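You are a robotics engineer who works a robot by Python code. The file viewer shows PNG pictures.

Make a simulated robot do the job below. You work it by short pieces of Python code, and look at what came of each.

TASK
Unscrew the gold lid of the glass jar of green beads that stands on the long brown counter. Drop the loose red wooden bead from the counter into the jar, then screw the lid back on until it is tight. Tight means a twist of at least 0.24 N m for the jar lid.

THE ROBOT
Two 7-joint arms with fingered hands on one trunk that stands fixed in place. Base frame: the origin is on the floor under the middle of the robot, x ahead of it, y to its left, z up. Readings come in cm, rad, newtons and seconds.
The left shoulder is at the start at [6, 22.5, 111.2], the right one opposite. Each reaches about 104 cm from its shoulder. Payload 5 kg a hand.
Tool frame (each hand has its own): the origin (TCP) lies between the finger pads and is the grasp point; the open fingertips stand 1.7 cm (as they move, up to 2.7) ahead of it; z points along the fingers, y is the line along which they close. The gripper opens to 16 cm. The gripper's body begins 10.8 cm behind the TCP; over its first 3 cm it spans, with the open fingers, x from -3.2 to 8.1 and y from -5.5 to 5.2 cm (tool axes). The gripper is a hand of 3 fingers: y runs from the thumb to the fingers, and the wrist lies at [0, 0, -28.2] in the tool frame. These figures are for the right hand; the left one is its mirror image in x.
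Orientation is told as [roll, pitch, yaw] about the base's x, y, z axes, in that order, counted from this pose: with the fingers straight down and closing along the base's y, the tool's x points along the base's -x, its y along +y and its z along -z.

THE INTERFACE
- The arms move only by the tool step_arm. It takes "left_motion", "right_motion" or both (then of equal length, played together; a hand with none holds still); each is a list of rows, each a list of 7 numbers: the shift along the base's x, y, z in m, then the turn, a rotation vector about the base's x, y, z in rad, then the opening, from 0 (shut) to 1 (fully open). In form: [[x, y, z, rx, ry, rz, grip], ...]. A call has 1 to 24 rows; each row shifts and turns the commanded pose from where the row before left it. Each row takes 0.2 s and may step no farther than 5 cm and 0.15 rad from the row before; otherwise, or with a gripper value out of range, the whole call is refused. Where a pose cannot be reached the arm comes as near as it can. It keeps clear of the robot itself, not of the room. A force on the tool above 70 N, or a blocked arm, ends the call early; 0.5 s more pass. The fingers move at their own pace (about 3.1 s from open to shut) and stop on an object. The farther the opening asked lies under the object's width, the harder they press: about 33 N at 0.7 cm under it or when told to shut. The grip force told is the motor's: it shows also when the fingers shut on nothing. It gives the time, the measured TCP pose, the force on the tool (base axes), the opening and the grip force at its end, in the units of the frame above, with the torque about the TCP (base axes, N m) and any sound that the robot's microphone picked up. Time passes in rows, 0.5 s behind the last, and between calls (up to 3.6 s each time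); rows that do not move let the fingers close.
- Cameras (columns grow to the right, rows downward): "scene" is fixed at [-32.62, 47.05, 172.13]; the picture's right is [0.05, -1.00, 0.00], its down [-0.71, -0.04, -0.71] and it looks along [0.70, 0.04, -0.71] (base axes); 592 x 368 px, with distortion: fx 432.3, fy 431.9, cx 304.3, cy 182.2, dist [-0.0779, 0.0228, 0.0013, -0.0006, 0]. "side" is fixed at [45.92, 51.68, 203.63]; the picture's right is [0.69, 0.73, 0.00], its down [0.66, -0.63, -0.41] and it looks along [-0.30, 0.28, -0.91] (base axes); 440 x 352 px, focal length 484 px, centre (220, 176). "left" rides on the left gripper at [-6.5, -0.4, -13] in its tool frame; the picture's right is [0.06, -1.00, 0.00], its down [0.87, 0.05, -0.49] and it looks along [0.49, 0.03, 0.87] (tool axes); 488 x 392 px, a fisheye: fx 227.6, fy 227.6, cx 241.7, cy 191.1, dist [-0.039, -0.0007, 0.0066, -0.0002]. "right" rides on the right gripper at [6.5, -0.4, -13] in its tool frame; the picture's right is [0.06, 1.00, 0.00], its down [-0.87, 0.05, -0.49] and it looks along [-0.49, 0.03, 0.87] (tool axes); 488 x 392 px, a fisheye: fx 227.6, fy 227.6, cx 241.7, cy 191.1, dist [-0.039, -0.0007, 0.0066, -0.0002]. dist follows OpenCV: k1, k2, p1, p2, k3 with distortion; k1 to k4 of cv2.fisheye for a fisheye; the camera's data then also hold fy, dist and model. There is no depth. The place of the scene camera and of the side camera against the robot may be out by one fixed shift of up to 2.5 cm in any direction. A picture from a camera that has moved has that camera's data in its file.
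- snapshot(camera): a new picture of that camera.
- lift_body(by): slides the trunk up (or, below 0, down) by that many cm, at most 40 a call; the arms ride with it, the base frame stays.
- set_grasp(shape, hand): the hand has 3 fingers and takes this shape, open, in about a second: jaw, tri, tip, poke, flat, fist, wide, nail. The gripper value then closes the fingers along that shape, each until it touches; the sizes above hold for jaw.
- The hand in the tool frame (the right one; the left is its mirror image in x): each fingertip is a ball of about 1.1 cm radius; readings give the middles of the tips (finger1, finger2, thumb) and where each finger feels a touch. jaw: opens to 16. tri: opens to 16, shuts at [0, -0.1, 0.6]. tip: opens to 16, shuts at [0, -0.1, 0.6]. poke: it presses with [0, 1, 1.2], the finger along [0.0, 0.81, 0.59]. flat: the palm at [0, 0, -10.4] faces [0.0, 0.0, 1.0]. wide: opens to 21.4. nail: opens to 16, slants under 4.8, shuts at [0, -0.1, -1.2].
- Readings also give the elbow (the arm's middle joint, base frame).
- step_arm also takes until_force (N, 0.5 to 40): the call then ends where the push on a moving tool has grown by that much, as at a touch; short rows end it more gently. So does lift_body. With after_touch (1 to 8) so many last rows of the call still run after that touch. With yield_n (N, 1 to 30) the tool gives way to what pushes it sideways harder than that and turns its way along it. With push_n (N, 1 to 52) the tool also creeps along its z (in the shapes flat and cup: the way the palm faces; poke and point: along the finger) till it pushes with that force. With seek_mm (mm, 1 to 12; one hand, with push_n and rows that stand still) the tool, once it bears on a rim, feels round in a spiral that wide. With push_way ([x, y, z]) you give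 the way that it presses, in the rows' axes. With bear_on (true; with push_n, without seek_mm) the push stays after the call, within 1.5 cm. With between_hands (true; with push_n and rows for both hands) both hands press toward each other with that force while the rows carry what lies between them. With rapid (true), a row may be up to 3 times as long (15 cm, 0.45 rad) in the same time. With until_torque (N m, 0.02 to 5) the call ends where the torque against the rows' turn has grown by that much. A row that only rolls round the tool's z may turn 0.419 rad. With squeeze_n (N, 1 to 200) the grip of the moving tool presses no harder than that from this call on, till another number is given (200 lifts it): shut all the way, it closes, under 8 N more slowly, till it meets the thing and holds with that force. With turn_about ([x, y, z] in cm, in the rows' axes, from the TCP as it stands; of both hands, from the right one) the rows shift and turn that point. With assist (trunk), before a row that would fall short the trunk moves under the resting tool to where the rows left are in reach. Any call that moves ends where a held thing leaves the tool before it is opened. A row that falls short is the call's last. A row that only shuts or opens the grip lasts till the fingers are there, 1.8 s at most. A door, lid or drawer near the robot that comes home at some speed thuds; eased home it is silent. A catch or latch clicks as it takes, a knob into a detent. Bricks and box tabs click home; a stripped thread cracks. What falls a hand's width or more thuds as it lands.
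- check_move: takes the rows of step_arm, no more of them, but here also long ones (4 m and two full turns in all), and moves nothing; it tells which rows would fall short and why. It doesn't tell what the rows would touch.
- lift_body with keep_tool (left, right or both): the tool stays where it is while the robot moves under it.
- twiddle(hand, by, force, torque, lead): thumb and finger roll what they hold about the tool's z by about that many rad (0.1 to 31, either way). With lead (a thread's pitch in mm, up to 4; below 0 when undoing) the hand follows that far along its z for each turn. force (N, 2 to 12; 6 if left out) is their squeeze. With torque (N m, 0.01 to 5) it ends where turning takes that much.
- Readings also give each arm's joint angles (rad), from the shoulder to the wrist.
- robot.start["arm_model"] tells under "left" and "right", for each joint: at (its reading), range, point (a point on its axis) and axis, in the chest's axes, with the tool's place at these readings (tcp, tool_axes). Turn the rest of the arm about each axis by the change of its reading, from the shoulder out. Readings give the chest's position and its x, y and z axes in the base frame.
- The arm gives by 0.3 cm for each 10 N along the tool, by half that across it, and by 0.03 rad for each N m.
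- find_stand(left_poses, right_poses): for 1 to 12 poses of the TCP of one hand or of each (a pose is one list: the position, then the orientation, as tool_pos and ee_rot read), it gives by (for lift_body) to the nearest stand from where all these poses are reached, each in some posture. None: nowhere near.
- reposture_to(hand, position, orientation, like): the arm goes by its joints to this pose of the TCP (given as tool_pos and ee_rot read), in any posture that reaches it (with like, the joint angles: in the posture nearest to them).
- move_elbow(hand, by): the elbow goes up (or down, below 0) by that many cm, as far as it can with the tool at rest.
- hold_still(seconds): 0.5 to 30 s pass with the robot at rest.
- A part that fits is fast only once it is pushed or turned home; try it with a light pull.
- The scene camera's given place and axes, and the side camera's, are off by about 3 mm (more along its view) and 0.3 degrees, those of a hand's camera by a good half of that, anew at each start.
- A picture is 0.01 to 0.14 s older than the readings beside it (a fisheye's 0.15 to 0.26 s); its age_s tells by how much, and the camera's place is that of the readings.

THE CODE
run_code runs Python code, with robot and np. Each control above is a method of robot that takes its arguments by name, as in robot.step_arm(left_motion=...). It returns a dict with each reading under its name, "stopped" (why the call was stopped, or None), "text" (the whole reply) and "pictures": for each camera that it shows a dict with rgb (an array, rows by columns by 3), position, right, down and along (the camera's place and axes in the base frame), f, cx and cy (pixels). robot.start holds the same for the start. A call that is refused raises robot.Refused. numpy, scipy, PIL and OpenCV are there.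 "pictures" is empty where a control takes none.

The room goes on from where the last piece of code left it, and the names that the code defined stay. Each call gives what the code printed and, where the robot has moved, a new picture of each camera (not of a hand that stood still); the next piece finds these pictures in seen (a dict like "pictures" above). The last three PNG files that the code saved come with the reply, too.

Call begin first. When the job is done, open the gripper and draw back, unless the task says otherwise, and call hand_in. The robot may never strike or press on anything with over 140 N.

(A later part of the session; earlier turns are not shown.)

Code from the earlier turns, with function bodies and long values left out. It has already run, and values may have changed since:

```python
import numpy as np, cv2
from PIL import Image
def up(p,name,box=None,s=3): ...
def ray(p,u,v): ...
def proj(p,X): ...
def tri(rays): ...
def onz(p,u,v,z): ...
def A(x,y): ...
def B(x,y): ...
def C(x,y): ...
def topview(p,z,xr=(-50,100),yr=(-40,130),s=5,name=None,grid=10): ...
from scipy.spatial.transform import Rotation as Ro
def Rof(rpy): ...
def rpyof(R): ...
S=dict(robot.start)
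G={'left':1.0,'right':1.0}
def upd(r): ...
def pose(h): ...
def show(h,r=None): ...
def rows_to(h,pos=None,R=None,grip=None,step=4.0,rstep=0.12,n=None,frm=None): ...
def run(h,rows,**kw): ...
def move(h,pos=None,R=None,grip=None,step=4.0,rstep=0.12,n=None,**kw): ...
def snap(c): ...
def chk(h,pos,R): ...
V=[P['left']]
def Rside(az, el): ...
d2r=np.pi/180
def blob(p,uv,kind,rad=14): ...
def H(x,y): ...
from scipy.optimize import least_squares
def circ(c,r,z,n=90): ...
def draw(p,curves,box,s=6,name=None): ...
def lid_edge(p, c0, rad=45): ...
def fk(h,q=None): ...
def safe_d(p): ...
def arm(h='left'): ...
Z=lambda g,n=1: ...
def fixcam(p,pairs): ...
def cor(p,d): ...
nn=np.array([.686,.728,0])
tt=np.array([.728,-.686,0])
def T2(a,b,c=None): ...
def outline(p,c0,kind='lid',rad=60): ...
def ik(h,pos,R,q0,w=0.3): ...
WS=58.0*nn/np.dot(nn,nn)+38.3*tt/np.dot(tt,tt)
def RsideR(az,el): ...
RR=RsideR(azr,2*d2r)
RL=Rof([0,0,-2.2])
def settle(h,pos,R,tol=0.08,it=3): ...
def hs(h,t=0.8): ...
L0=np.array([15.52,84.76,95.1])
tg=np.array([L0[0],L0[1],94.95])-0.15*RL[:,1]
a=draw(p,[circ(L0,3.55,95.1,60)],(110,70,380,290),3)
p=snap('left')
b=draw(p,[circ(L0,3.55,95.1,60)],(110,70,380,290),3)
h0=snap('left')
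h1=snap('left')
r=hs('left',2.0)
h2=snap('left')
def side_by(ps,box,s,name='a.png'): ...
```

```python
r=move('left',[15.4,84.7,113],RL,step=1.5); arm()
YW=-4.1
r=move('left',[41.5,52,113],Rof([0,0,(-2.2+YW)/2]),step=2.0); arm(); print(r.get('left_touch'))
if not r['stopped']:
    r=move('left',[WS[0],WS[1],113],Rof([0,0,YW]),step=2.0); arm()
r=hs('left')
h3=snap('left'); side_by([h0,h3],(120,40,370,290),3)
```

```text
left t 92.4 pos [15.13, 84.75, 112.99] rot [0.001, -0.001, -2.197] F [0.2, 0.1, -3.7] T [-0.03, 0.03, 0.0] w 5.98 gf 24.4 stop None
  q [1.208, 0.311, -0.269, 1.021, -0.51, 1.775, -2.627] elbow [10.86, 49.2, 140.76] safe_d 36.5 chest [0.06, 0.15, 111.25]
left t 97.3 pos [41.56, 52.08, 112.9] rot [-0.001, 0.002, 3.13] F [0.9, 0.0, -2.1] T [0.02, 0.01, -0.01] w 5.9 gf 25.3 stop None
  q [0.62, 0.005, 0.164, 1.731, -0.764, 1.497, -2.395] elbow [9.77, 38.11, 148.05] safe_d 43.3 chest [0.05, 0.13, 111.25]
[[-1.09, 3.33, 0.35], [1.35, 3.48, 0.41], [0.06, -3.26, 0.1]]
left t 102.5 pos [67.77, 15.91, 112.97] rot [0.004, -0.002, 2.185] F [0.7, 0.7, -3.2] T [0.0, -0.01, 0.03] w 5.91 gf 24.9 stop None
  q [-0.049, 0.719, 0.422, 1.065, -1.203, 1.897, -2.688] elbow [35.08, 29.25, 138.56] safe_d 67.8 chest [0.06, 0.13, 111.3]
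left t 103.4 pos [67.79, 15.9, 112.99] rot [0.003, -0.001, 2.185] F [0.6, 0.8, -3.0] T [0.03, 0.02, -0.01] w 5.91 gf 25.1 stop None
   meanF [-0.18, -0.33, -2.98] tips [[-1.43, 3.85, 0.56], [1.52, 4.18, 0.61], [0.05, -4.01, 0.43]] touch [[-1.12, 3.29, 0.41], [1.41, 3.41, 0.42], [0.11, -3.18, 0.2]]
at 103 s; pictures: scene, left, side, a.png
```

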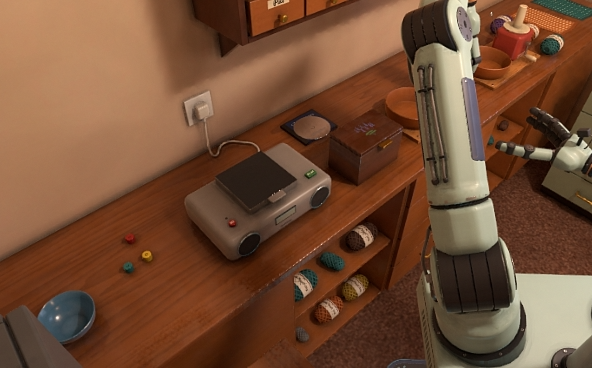

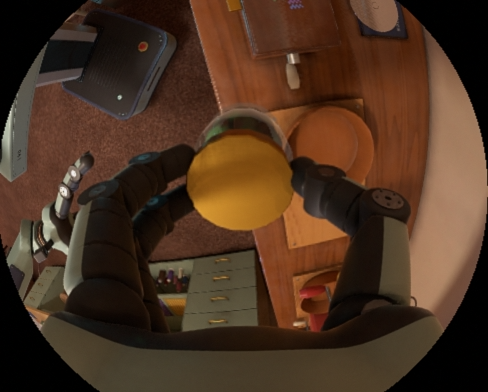

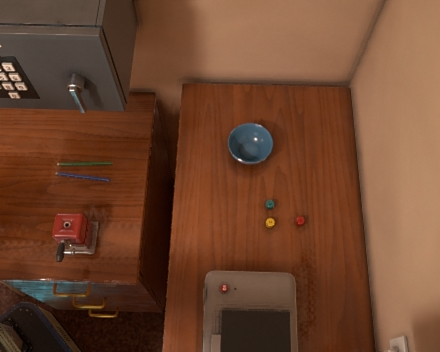

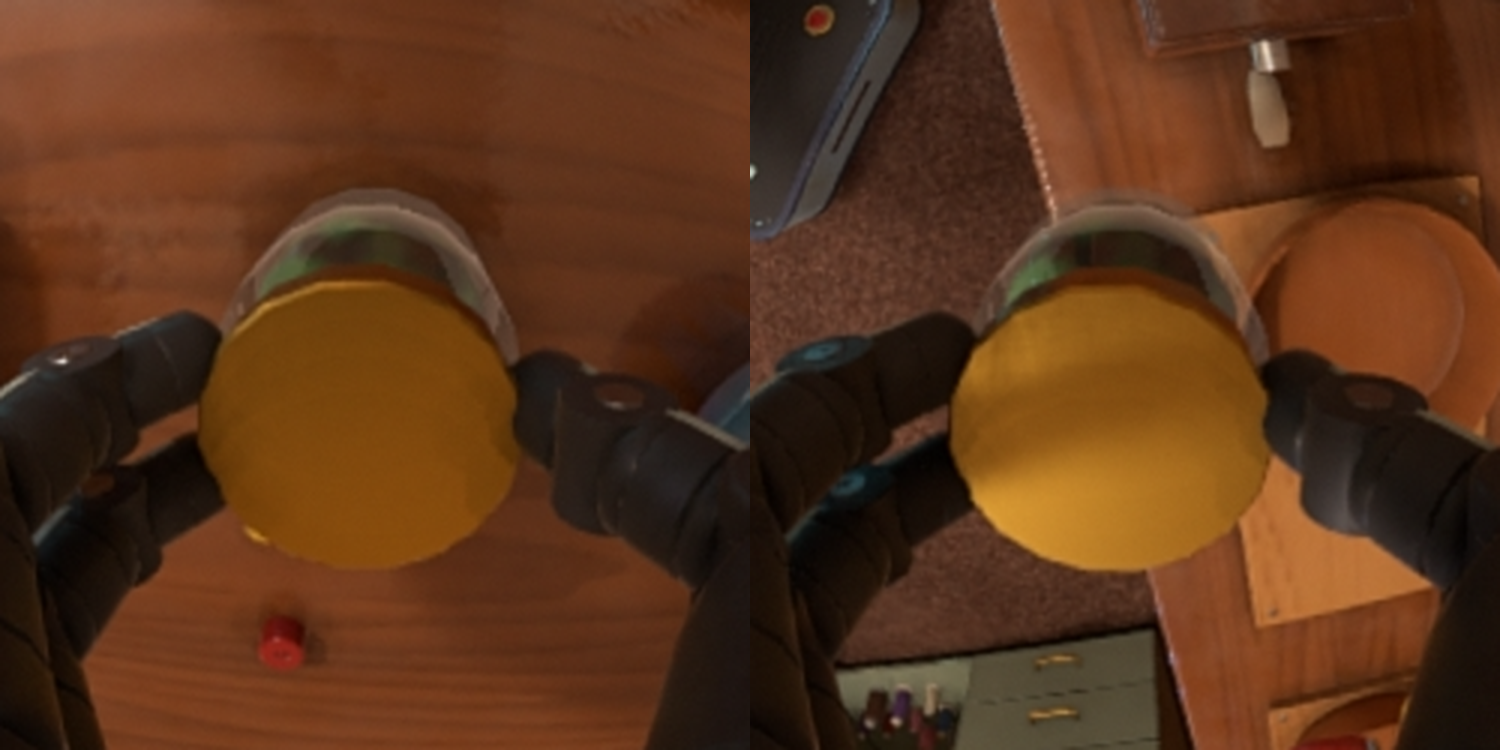

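```python
RW=Rof([0,0,YW])
def fit_lid_tool(p,h='left',ztop=0.0,R_=3.55,verbose=True):
    # fit lid top circle centre in tool xy from gold/other colour edges
    P0,Rt=pose(h); im=p['rgb'].astype(np.float32)
    gold=(im[...,1]-im[...,2])/(im.sum(2)+30)
    from scipy.ndimage import map_coordinates
    best=None
    th=np.linspace(0,2*np.pi,72,endpoint=False)
    th=th[np.cos(th)>-0.45]
    def sc(cx,cy,r):
        v=[]
        for rr in (r-0.12,r+0.12):
            X=P0+(np.stack([cx+rr*np.cos(th),cy+rr*np.sin(th),np.full(len(th),ztop)],1))@Rt.T
            uv=proj(p,X); v.append(map_coordinates(gold,[uv[:,1],uv[:,0]],order=1))
        return np.mean(v[0]-v[1])
    res=[(sc(cx,cy,R_),cx,cy) for cx in np.arange(-0.8,0.8,0.05) for cy in np.arange(-0.6,0.8,0.05)]
    return np.round(max(res),3)
print(fit_lid_tool(h3))
cl=np.array([0.3,0.2,0])
tg=WS+[0,0,98.2]-RW@cl
r=move('left',tg,RW,step=1.5,until_force=4); arm()
r=move('right',WS-11*nn+[0,0,89.5],RR,grip=0.75,step=2); print(S['right_joint angles'],S['right_elbow'])
pl=snap('left'); pr=snap('right')
def line(n0,t0,t1,z,N=40): return np.array([n0*nn+t*tt+[0,0,z] for t in np.linspace(t0,t1,N)])
def linen(t0,n0,n1,z,N=20): return np.array([n*nn+t0*tt+[0,0,z] for n in np.linspace(n0,n1,N)])
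cur=[line(54.3,20,60,84.1),line(62.2,40.1,60,85.4),linen(40.1,62.2,75,85.4),circ(WS,3.6,84.1,50),line(62.4,15,29.8,95.5,15)]
draw(pl,cur,(110,0,380,290),3,'a.png'); draw(pr,cur,(110,20,380,290),3,'b.png');
```

```text
[0.086 0.65  0.25 ]
left t 109.7 pos [67.58, 16.03, 98.09] rot [-0.002, 0.001, 2.176] F [-0.3, 0.3, -2.9] T [-0.01, -0.02, 0.0] w 5.92 gf 25.1 stop None
  q [0.101, 0.794, 0.478, 1.367, -1.145, 1.47, -2.388] elbow [37.01, 32.76, 134.8] safe_d 66.8 chest [0.08, 0.07, 111.26]
right t 112.0 pos [60.09, 8.08, 89.59] rot [0.044, 1.537, -2.28] F [-0.4, -1.0, 0.8] T [-0.08, 0.02, 0.01] w 11.82 gf 0.1 stop None
[0.166, 1.183, 0.23, 2.192, 1.951, 1.536, -2.592] [44.57, -31.51, 120.47]
at 112 s; pictures: scene, right, left, side, a.png, b.png
```

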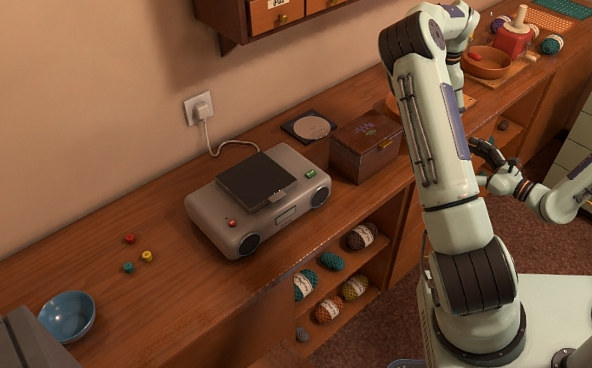

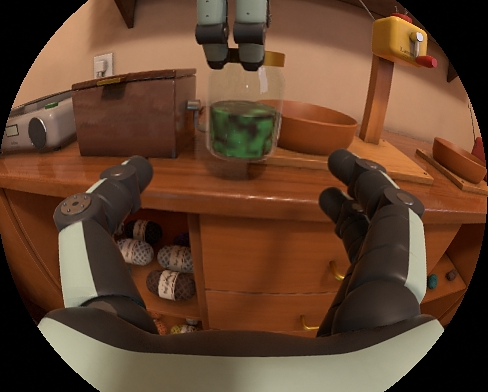

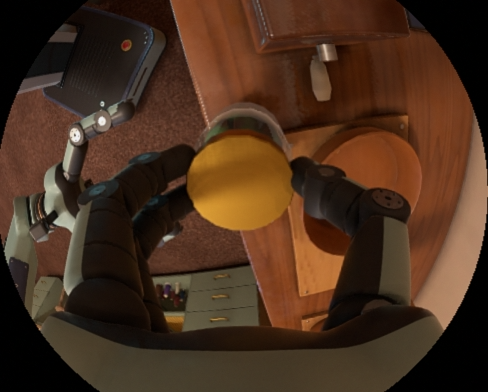

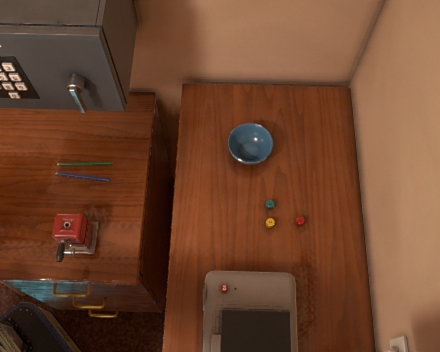

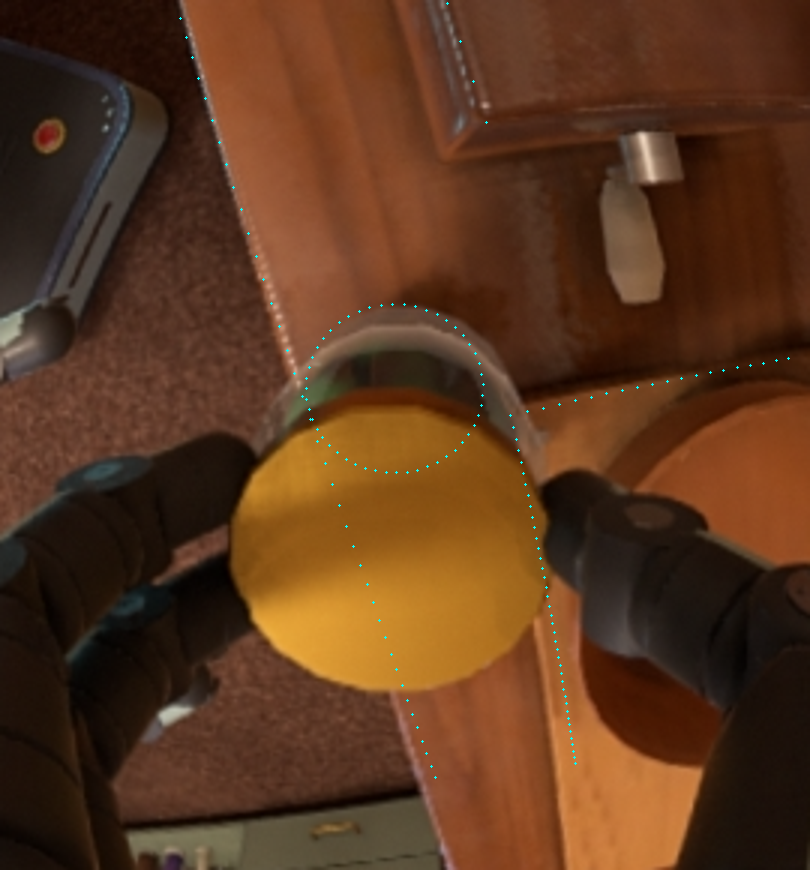

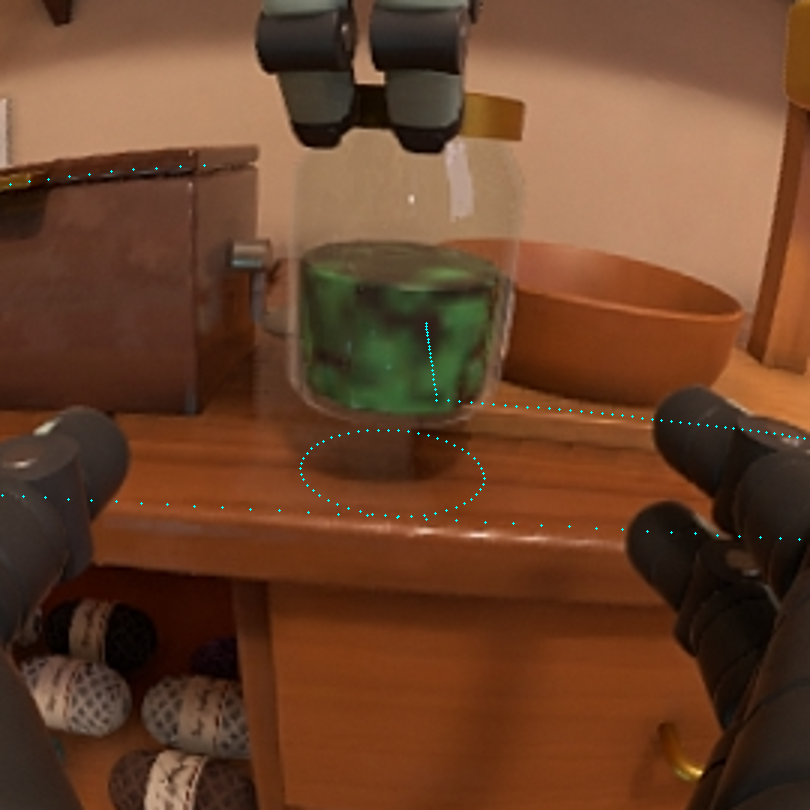

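```python
WS2=57.85*nn/np.dot(nn,nn)+37.7*tt/np.dot(tt,tt); print(WS2)
cl=np.array([0.55,0.25,0])
tg=WS2+[0,0,96.0]-RW@cl
r=move('left',tg+[0,0,1.5],RW,step=0.5)
r=move('left',tg,RW,step=0.3,until_force=2.5)
if not r['stopped']:
    r=run('left',[[0,0,-0.0008,0,0,0,0.3]]*18,until_force=3); 
r=hs('left')
pl=snap('left'); pr=snap('right')
cur=[circ(WS2,3.6,84.1,50),circ(WS2,3.55,95.1,50)]
draw(pr,cur,(110,20,380,290),3,'b.png');
```

```text
[67.09178676 16.24317896  0.        ]
left t 113.0 pos [66.76, 16.93, 97.55] rot [0.004, -0.002, 2.184] F [-0.6, 0.3, -2.9] T [0.0, 0.0, 0.01] w 5.92 gf 24.6 stop None
left t 114.8 pos [67.07, 16.72, 95.89] rot [-0.005, 0.002, 2.185] F [0.7, -0.2, -3.7] T [0.05, -0.01, -0.03] w 5.92 gf 25.1 stop None
left t 119.3 pos [67.06, 16.89, 94.8] rot [-0.004, 0.001, 2.184] F [-0.7, 0.4, -2.1] T [-0.01, 0.03, -0.01] w 5.92 gf 25.0 stop None
   meanF [0.07, 0.13, -1.95] tips [[-1.43, 3.85, 0.56], [1.52, 4.18, 0.61], [0.05, -4.01, 0.43]] touch [[-1.08, 3.33, 0.38], [1.41, 3.41, 0.34], [0.15, -3.2, 0.11]]
at 119 s; pictures: scene, left, side, b.png
```

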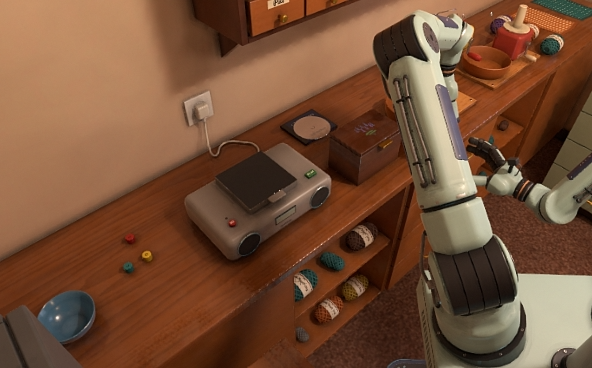

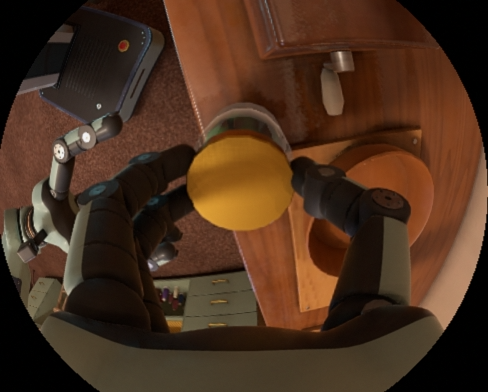

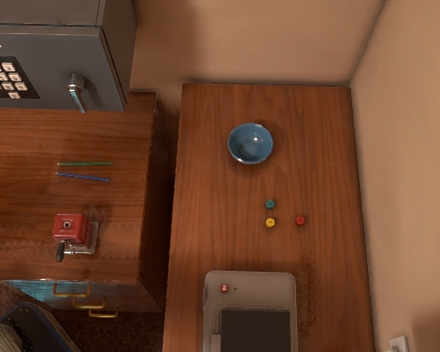

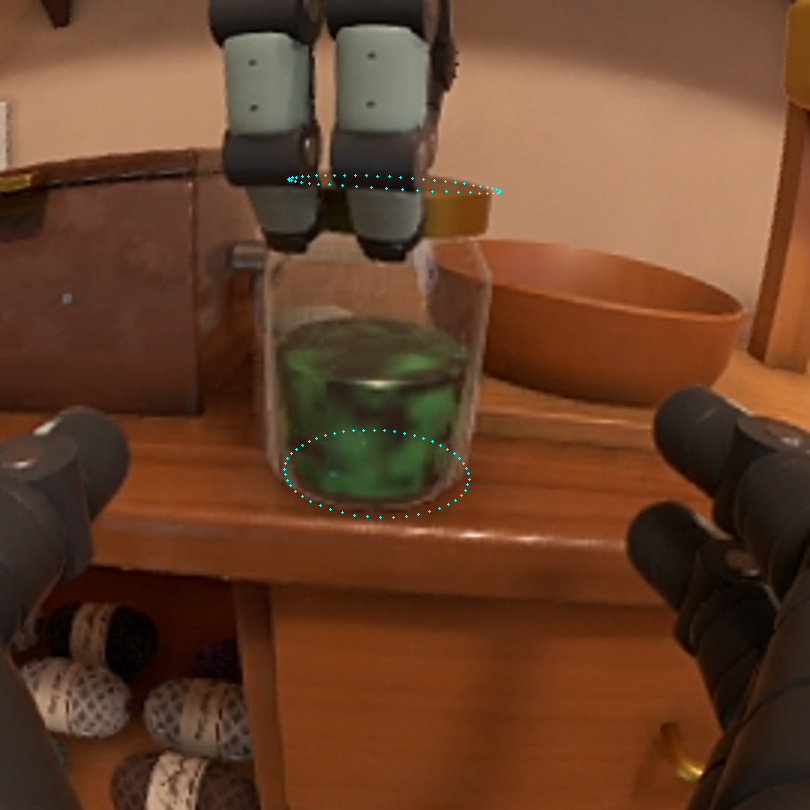

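```python
r=run('left',[[0,0,-0.0005,0,0,0,0.3]]*3+Z(0.3,1)); r=hs('left')
P0,Rt=pose('left'); JC=P0+Rt@cl; print(JC,JC@nn,JC@tt)
azr=46.7*d2r; hr=np.array([np.cos(azr),np.sin(azr),0])
RR=RsideR(azr,1*d2r)
tgR=np.array([JC[0],JC[1],87.7])-0.5*hr
print(robot.check_move(right_motion=[list(map(float,x)) for x in rows_to('right',tgR,RR,grip=0.66,step=2)])['text'])
r=move('right',tgR-6*hr,RR,grip=0.68,step=1.5,until_force=4)
pl=snap('left'); pr=snap('right')
cur=[circ(JC,3.6,83.9,50),circ(JC,3.55,94.8,50),circ(JC,3.55,93.4,50)]
draw(pr,cur,(110,10,380,280),3,'b.png');
```

```text
left t 121.0 pos [67.1, 16.89, 94.8] rot [-0.004, 0.001, 2.184] F [0.0, -0.3, 0.4] T [-0.03, 0.05, 0.0] w 5.92 gf 25.1 stop None
   meanF [0.06, 0.47, -0.22] tips [[-1.43, 3.85, 0.56], [1.45, 4.13, 0.54], [0.05, -4.01, 0.43]] touch [[-1.08, 3.3, 0.37], [1.44, 3.43, 0.46], [0.12, -3.19, 0.12]]
[67.21206964 16.29633326 94.79955   ] 57.9712103887337 37.75110207831068
every row is in reach
right fingertips at the last pose, as now bent (base frame): [[72.4, 11.6, 89.1], [72.4, 11.5, 86.2], [61.9, 21.1, 87.7]]
right t 123.3 pos [62.65, 11.58, 87.51] rot [-0.132, 1.554, -2.456] F [-0.9, 0.2, 0.6] T [0.02, 0.03, 0.01] w 10.59 gf 0.0 stop None
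at 123 s; pictures: scene, right, side, b.png
```

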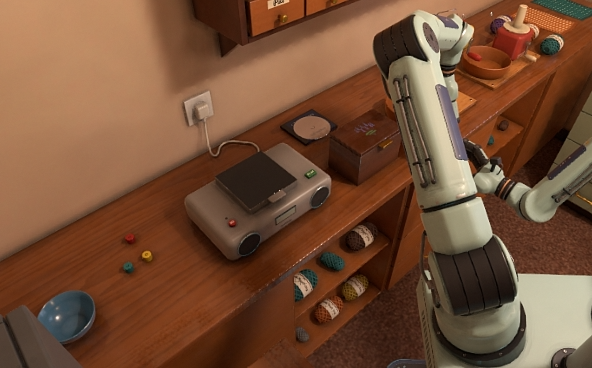

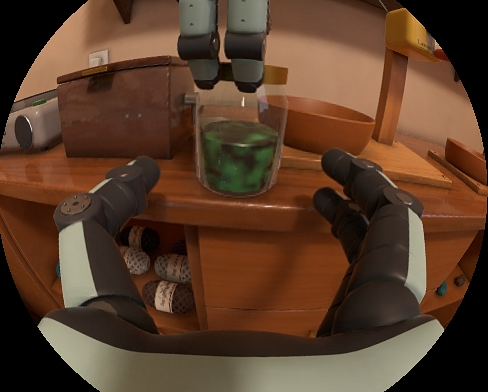

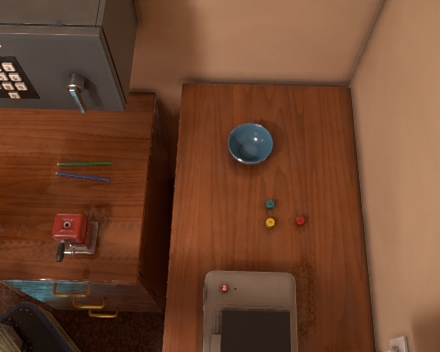

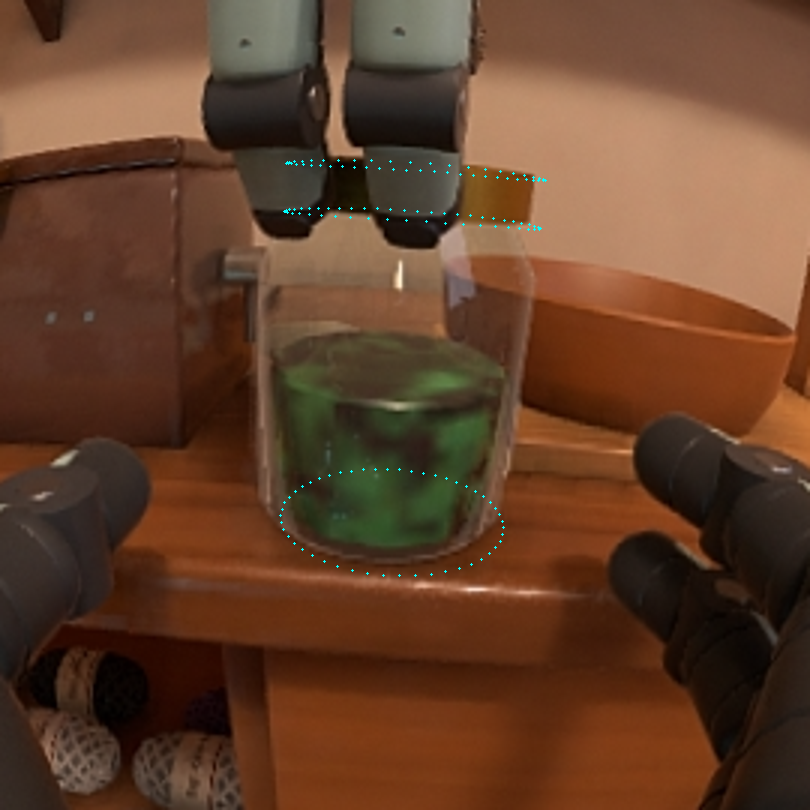

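```python
tgR=np.array([JC[0],JC[1],88.0])-0.5*hr-0.3*tt
r=move('right',tgR,RR,step=1.0,until_force=3)
pr=snap('right')
J2=JC-0.3*tt
cur=[circ(J2,3.6,84.1,50),circ(J2,3.55,94.8,50),circ(J2,3.55,93.4,50),circ(J2,3.8,91.2,50)]
draw(pr,cur,(110,0,380,270),3,'b.png');
pl=snap('left')
P0,Rt=pose('right'); tips=P0+np.array(S['right_fingertips'])@Rt.T; print(tips.round(2), (tips-JC)@hr,(tips-JC)@tt)
draw(pl,[tips,circ(JC,3.55,94.8,50)],(100,40,380,320),3,'a.png');
```

```text
right t 126.2 pos [66.63, 16.06, 88.06] rot [0.045, 1.551, -2.284] F [-1.2, 0.4, -1.6] T [0.03, 0.02, 0.03] w 10.59 gf 0.1 stop None
[[71.83 12.03 89.52]
 [71.76 12.04 86.53]
 [62.11 20.97 88.04]] [ 0.06159749  0.02260791 -0.09485012] [ 6.29057298  6.23312141 -6.92237585]
at 126 s; pictures: scene, right, side, b.png, a.png
```

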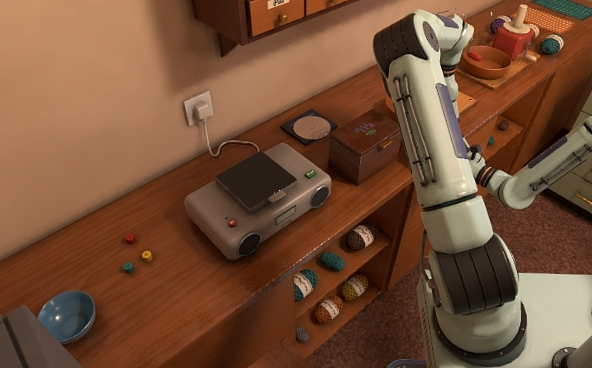

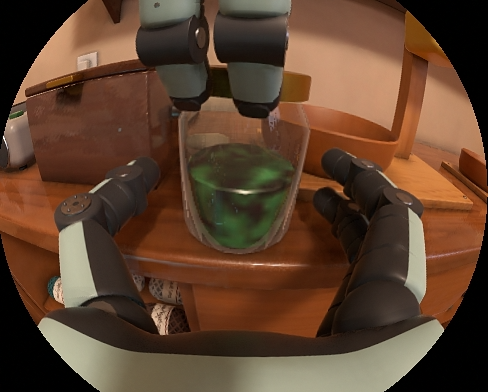

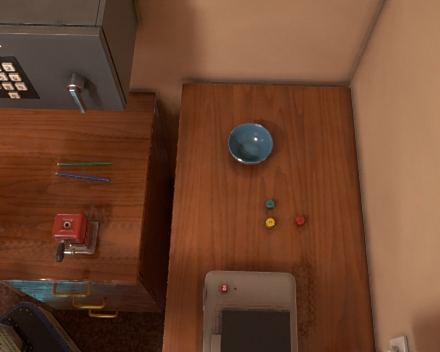

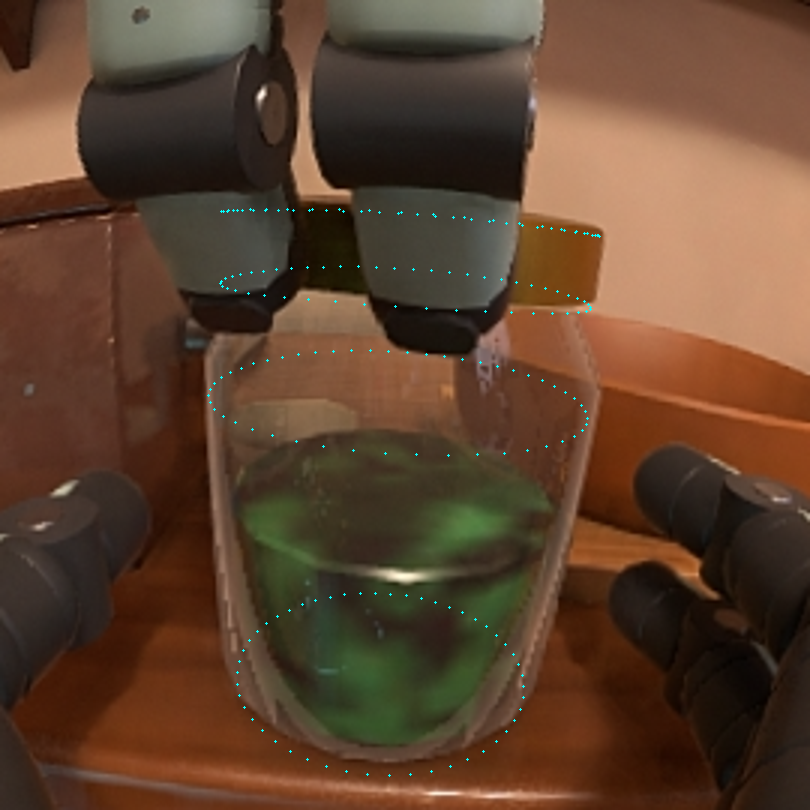

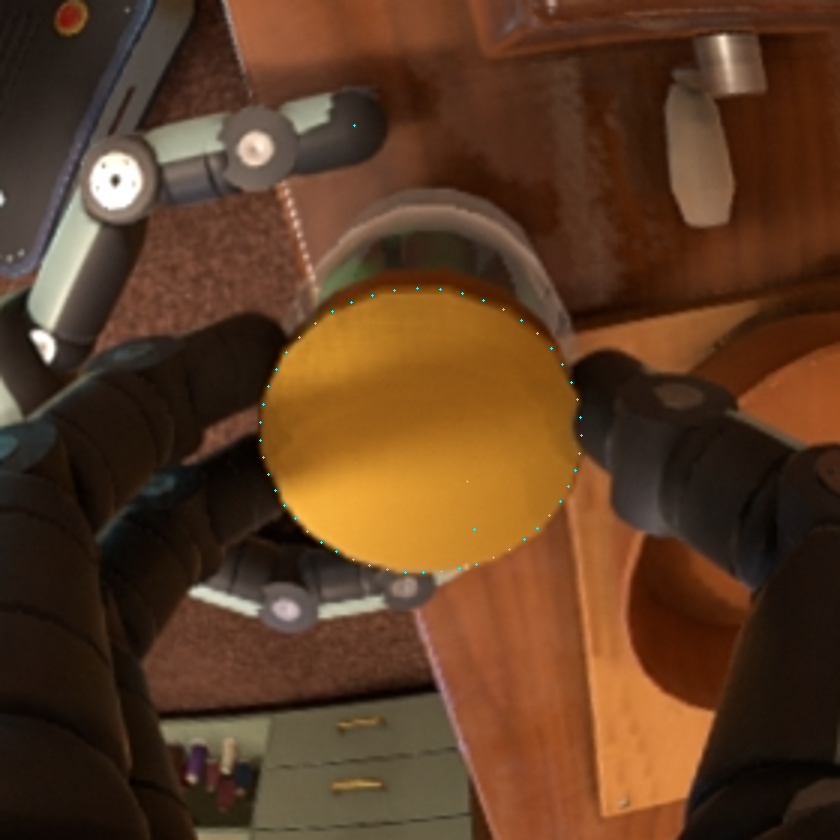

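```python
r=run('right',Z(0.56,1))
r=run('right',Z(0.3,4),squeeze_n=6); r=hs('both')
r=run('left',Z(0.3,3),squeeze_n=4)
r=run('left',Z(0.42,1)+Z(0.52,1)); r=hs('both')
pr0=snap('right')
r=run('right',Z(0.3,3),squeeze_n=15)
r=run('right',Z(0.3,3),squeeze_n=35); r=hs('both')
pr1=snap('right'); pl=snap('left')
side_by([pr0,pr1],(130,30,360,280),3,'b.png')
draw(pl,[circ(JC,3.55,94.8,50)],(100,40,380,320),3,'a.png');
```

```text
left t 130.0 pos [67.09, 16.89, 94.79] rot [-0.002, 0.002, 2.184] F [0.2, 0.2, -1.1] T [-0.05, 0.06, 0.0] w 5.92 gf 24.7 stop None
   meanF [-0.34, 0.83, -0.06] tips [[-1.43, 3.85, 0.56], [1.45, 4.13, 0.54], [0.05, -4.01, 0.43]] touch [[-1.11, 3.29, 0.45], [1.32, 3.45, 0.52], [0.12, -3.13, 0.15]]
right t 130.0 pos [66.64, 16.04, 88.03] rot [0.047, 1.551, -2.282] F [0.0, 0.2, -0.6] T [0.01, 0.01, -0.02] w 7.2 gf 6.6 stop None
   meanF [0.51, -0.23, 0.13] tips [[1.48, 4.67, 0.6], [-1.47, 4.8, 0.61], [-0.02, -4.81, 0.46]] touch [[1.54, 3.78, 0.68], [-1.52, 3.84, 0.64], [-0.04, -3.81, 0.55]]
left t 133.5 pos [67.08, 16.86, 94.76] rot [-0.004, 0.002, 2.185] F [0.2, -0.3, 1.2] T [-0.03, -0.01, 0.0] w 8.3 gf 0.0 stop None
   meanF [-0.06, -0.08, 0.16] tips [[-1.47, 5.21, 0.54], [1.46, 5.24, 0.56], [-0.05, -5.28, 0.44]] touch None
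right t 133.5 pos [66.78, 16.01, 88.18] rot [0.029, 1.549, -2.298] F [0.4, -0.5, -0.2] T [-0.06, 0.03, 0.01] w 7.19 gf 6.5 stop None
   meanF [0.23, -0.3, -0.01] tips [[1.48, 4.67, 0.6], [-1.47, 4.8, 0.61], [-0.02, -4.81, 0.46]] touch [[1.49, 3.83, 0.75], [-1.55, 3.92, 0.61], [0.04, -3.82, 0.52]]
left t 135.8 pos [67.08, 16.86, 94.75] rot [0.0, 0.002, 2.184] F [0.2, 0.2, 0.2] T [0.02, 0.0, 0.0] w 8.3 gf 0.0 stop None
   meanF [-0.09, -0.03, -0.2] tips [[-1.47, 5.21, 0.54], [1.46, 5.24, 0.56], [-0.05, -5.28, 0.44]] touch None
right t 135.8 pos [66.78, 16.01, 88.19] rot [0.038, 1.55, -2.292] F [0.6, 0.2, -0.6] T [-0.03, 0.0, -0.03] w 6.92 gf 32.7 stop None
   meanF [-0.08, -0.16, 0.02] tips [[1.5, 4.48, 0.68], [-1.44, 4.69, 0.6], [0.07, -4.59, 0.47]] touch [[1.56, 3.8, 0.69], [-1.43, 3.88, 0.55], [0.02, -3.81, 0.49]]
at 136 s; pictures: scene, right, left, side, b.png, a.png
```

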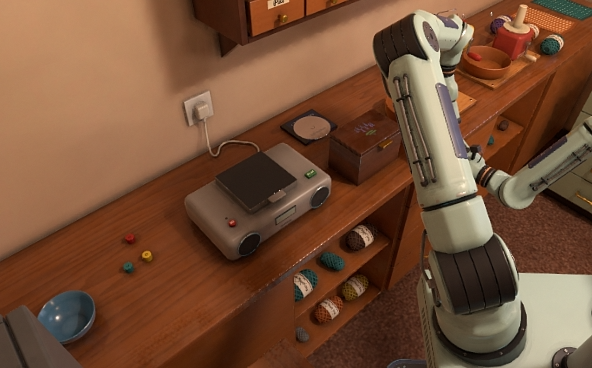

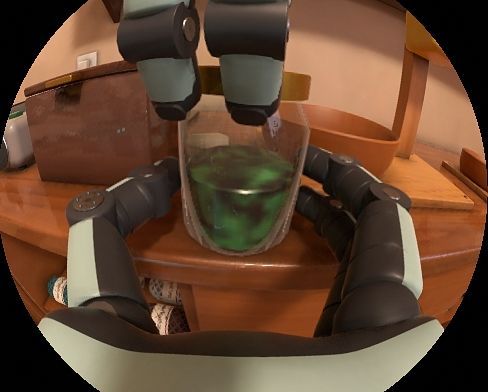

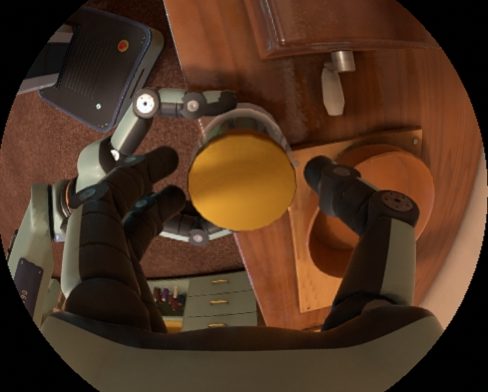

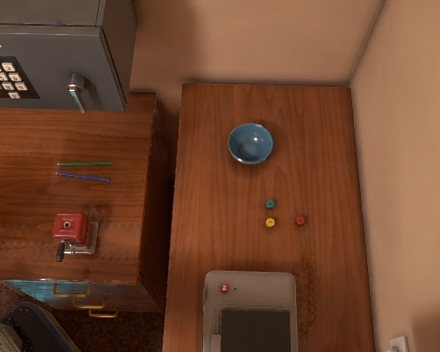

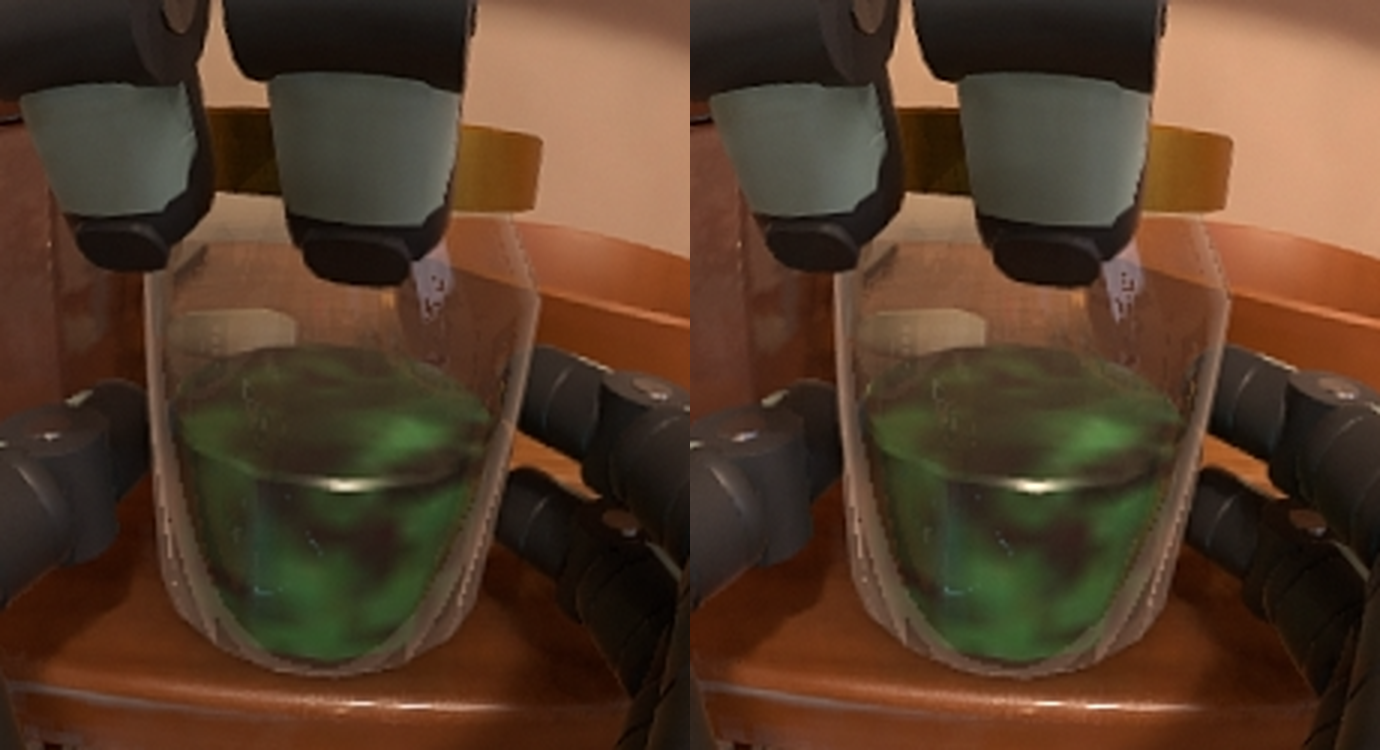

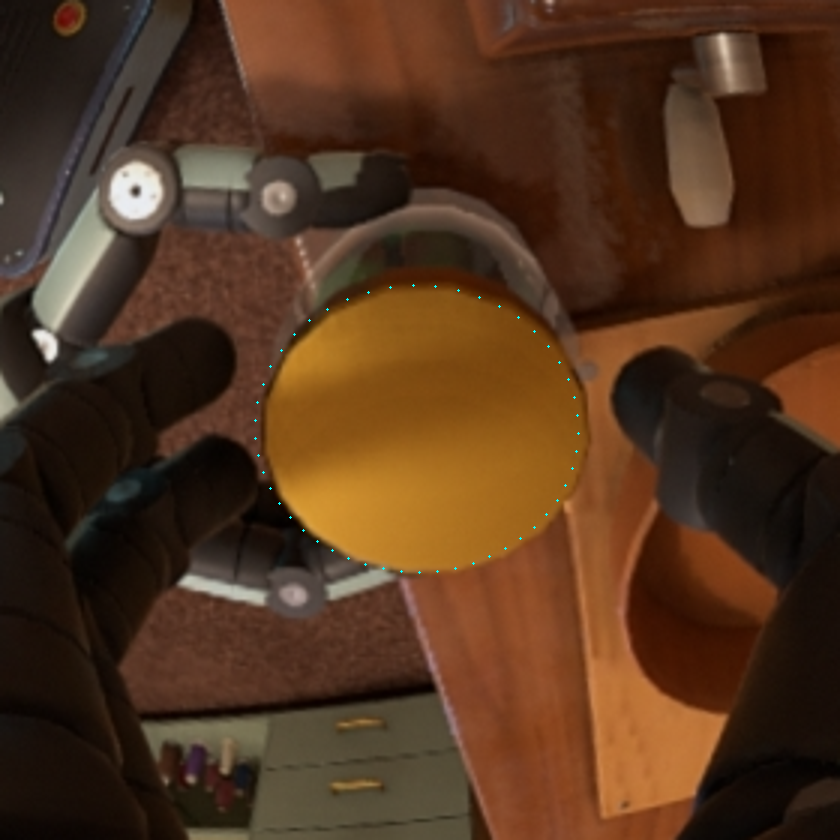

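```python
from scipy.ndimage import map_coordinates, gaussian_filter
def nomcam(p,h='left'):
    q=dict(p); ps=robot.start['pictures'][h]; Rt=Rof(robot.start[h+'_ee_rot'])
    for k in ['right','down','along']: q[k]=Rt.T@ps[k]
    q['position']=np.array([-6.5 if h=='left' else 6.5,-0.4,-13.0]); return q
def fit_circle_tool(p,z,c0=(0.2,0.1),r0=3.55,fixr=False,sel=lambda th:(np.cos(th)>0.25)|(np.cos(th)<-0.6),name=None,rng=0.45):
    q=nomcam(p); im=gaussian_filter(p['rgb'].astype(float),(0.6,0.6,0))
    f=im[...,0]+im[...,1]-1.5*im[...,2]
    c=np.array([*c0,r0])
    th=np.linspace(0,2*np.pi,90,endpoint=False); th=th[sel(th)]
    for it in range(3):
        pts=[]
        for t in th:
            rs=c[2]+np.linspace(-rng,rng,37)
            X=np.stack([c[0]+rs*np.cos(t),c[1]+rs*np.sin(t),np.full(len(rs),z)],1)
            uv=proj(q,X); v=map_coordinates(f,[uv[:,1],uv[:,0]],order=3); g=-np.gradient(v)
            k=np.argmax(g)
            if 0<k<len(rs)-1: pts.append(X[k])
        pts=np.array(pts)
        s=least_squares(lambda x:np.hypot(pts[:,0]-x[0],pts[:,1]-x[1])-(r0 if fixr else x[2]),c,loss='soft_l1',f_scale=0.04); c=s.x
    im=draw(q,[pts,circ(c,c[2],z,30)],(160,90,330,260),4,name)
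    return c.round(3),im
ims=[]
for p in [V[-1],h0,h3,pl]:
    c,im=fit_circle_tool(p,0.0); print(c); ims.append(im)
Image.fromarray(np.vstack([np.hstack(ims[:2]),np.hstack(ims[2:])])).save('a.png')
```

```text
[0.138 0.221 3.511]
[0.458 0.18  3.567]
[0.56  0.181 3.52 ]
[0.58  0.079 3.558]
at 136 s; pictures: a.png
```

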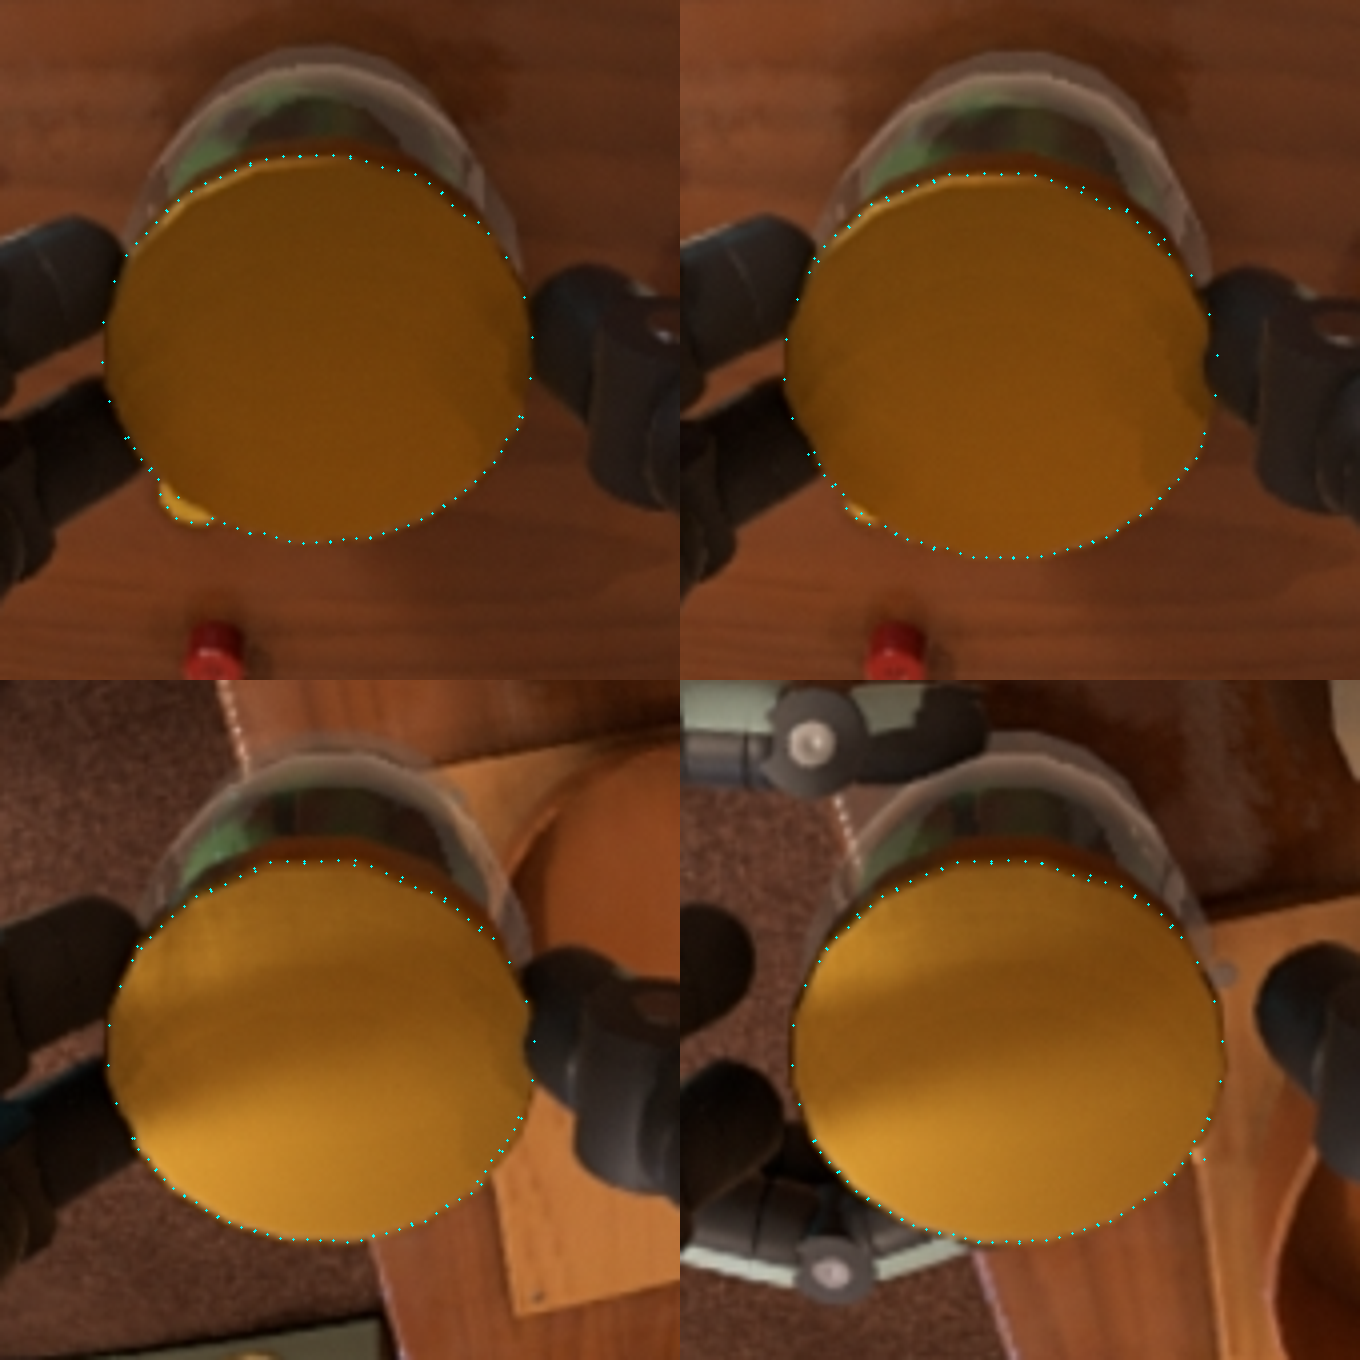

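```python
def shift(h,d,n=1,g=None,**kw):
    g=G[h] if g is None else g
    return run(h,[[*(np.array(d,float)/100/n),0,0,0,g]]*n,**kw)
def turn_rows(a,n,g,dz=0): return [[0,0,dz/100/n,0,0,a/n,g] for _ in range(n)]
P0,Rt=pose('left')
r=shift('left',Rt@np.array([0.47,-0.05,0]),2)
r=run('left',Z(0.49,1)); show('left')
print(robot.check_move(left_motion=turn_rows(5.2,24,0.49))['text'])
pa=snap('left'); ca,ia=fit_circle_tool(pa,0.0); print(ca)
r=run('left',turn_rows(np.pi,24,0.49),until_force=4); show('left'); arm()
pb=snap('left'); cb,ib=fit_circle_tool(pb,0.0); print(cb)
Image.fromarray(np.hstack([ia,ib])).save('a.png')
```

```text
left t 137.2 pos [67.43, 16.59, 94.82] rot [0.0, 0.002, 2.184] F [0.4, -0.2, -0.6] T [0.04, 0.0, 0.03] w 7.91 gf 0.1 stop None
every row is in reach
left fingertips at the last pose, as now bent (base frame): [[63.6, 20.1, 94.1], [62.2, 17.4, 94.1], [71.9, 14.2, 94.2]]
[0.095 0.159 3.58 ]
left t 142.5 pos [67.4, 16.55, 94.81] rot [-0.004, 0.005, -0.957] F [0.2, 0.8, 0.3] T [0.04, 0.02, 0.01] w 7.84 gf 0.0 stop None
  q [-0.154, 0.78, 0.003, 1.395, -0.747, 1.255, 0.637] elbow [36.78, 27.21, 136.99] safe_d 70.5 chest [0.05, 0.03, 111.21]
[ 0.116 -0.14   3.612]
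at 143 s; pictures: scene, left, side, a.png
```

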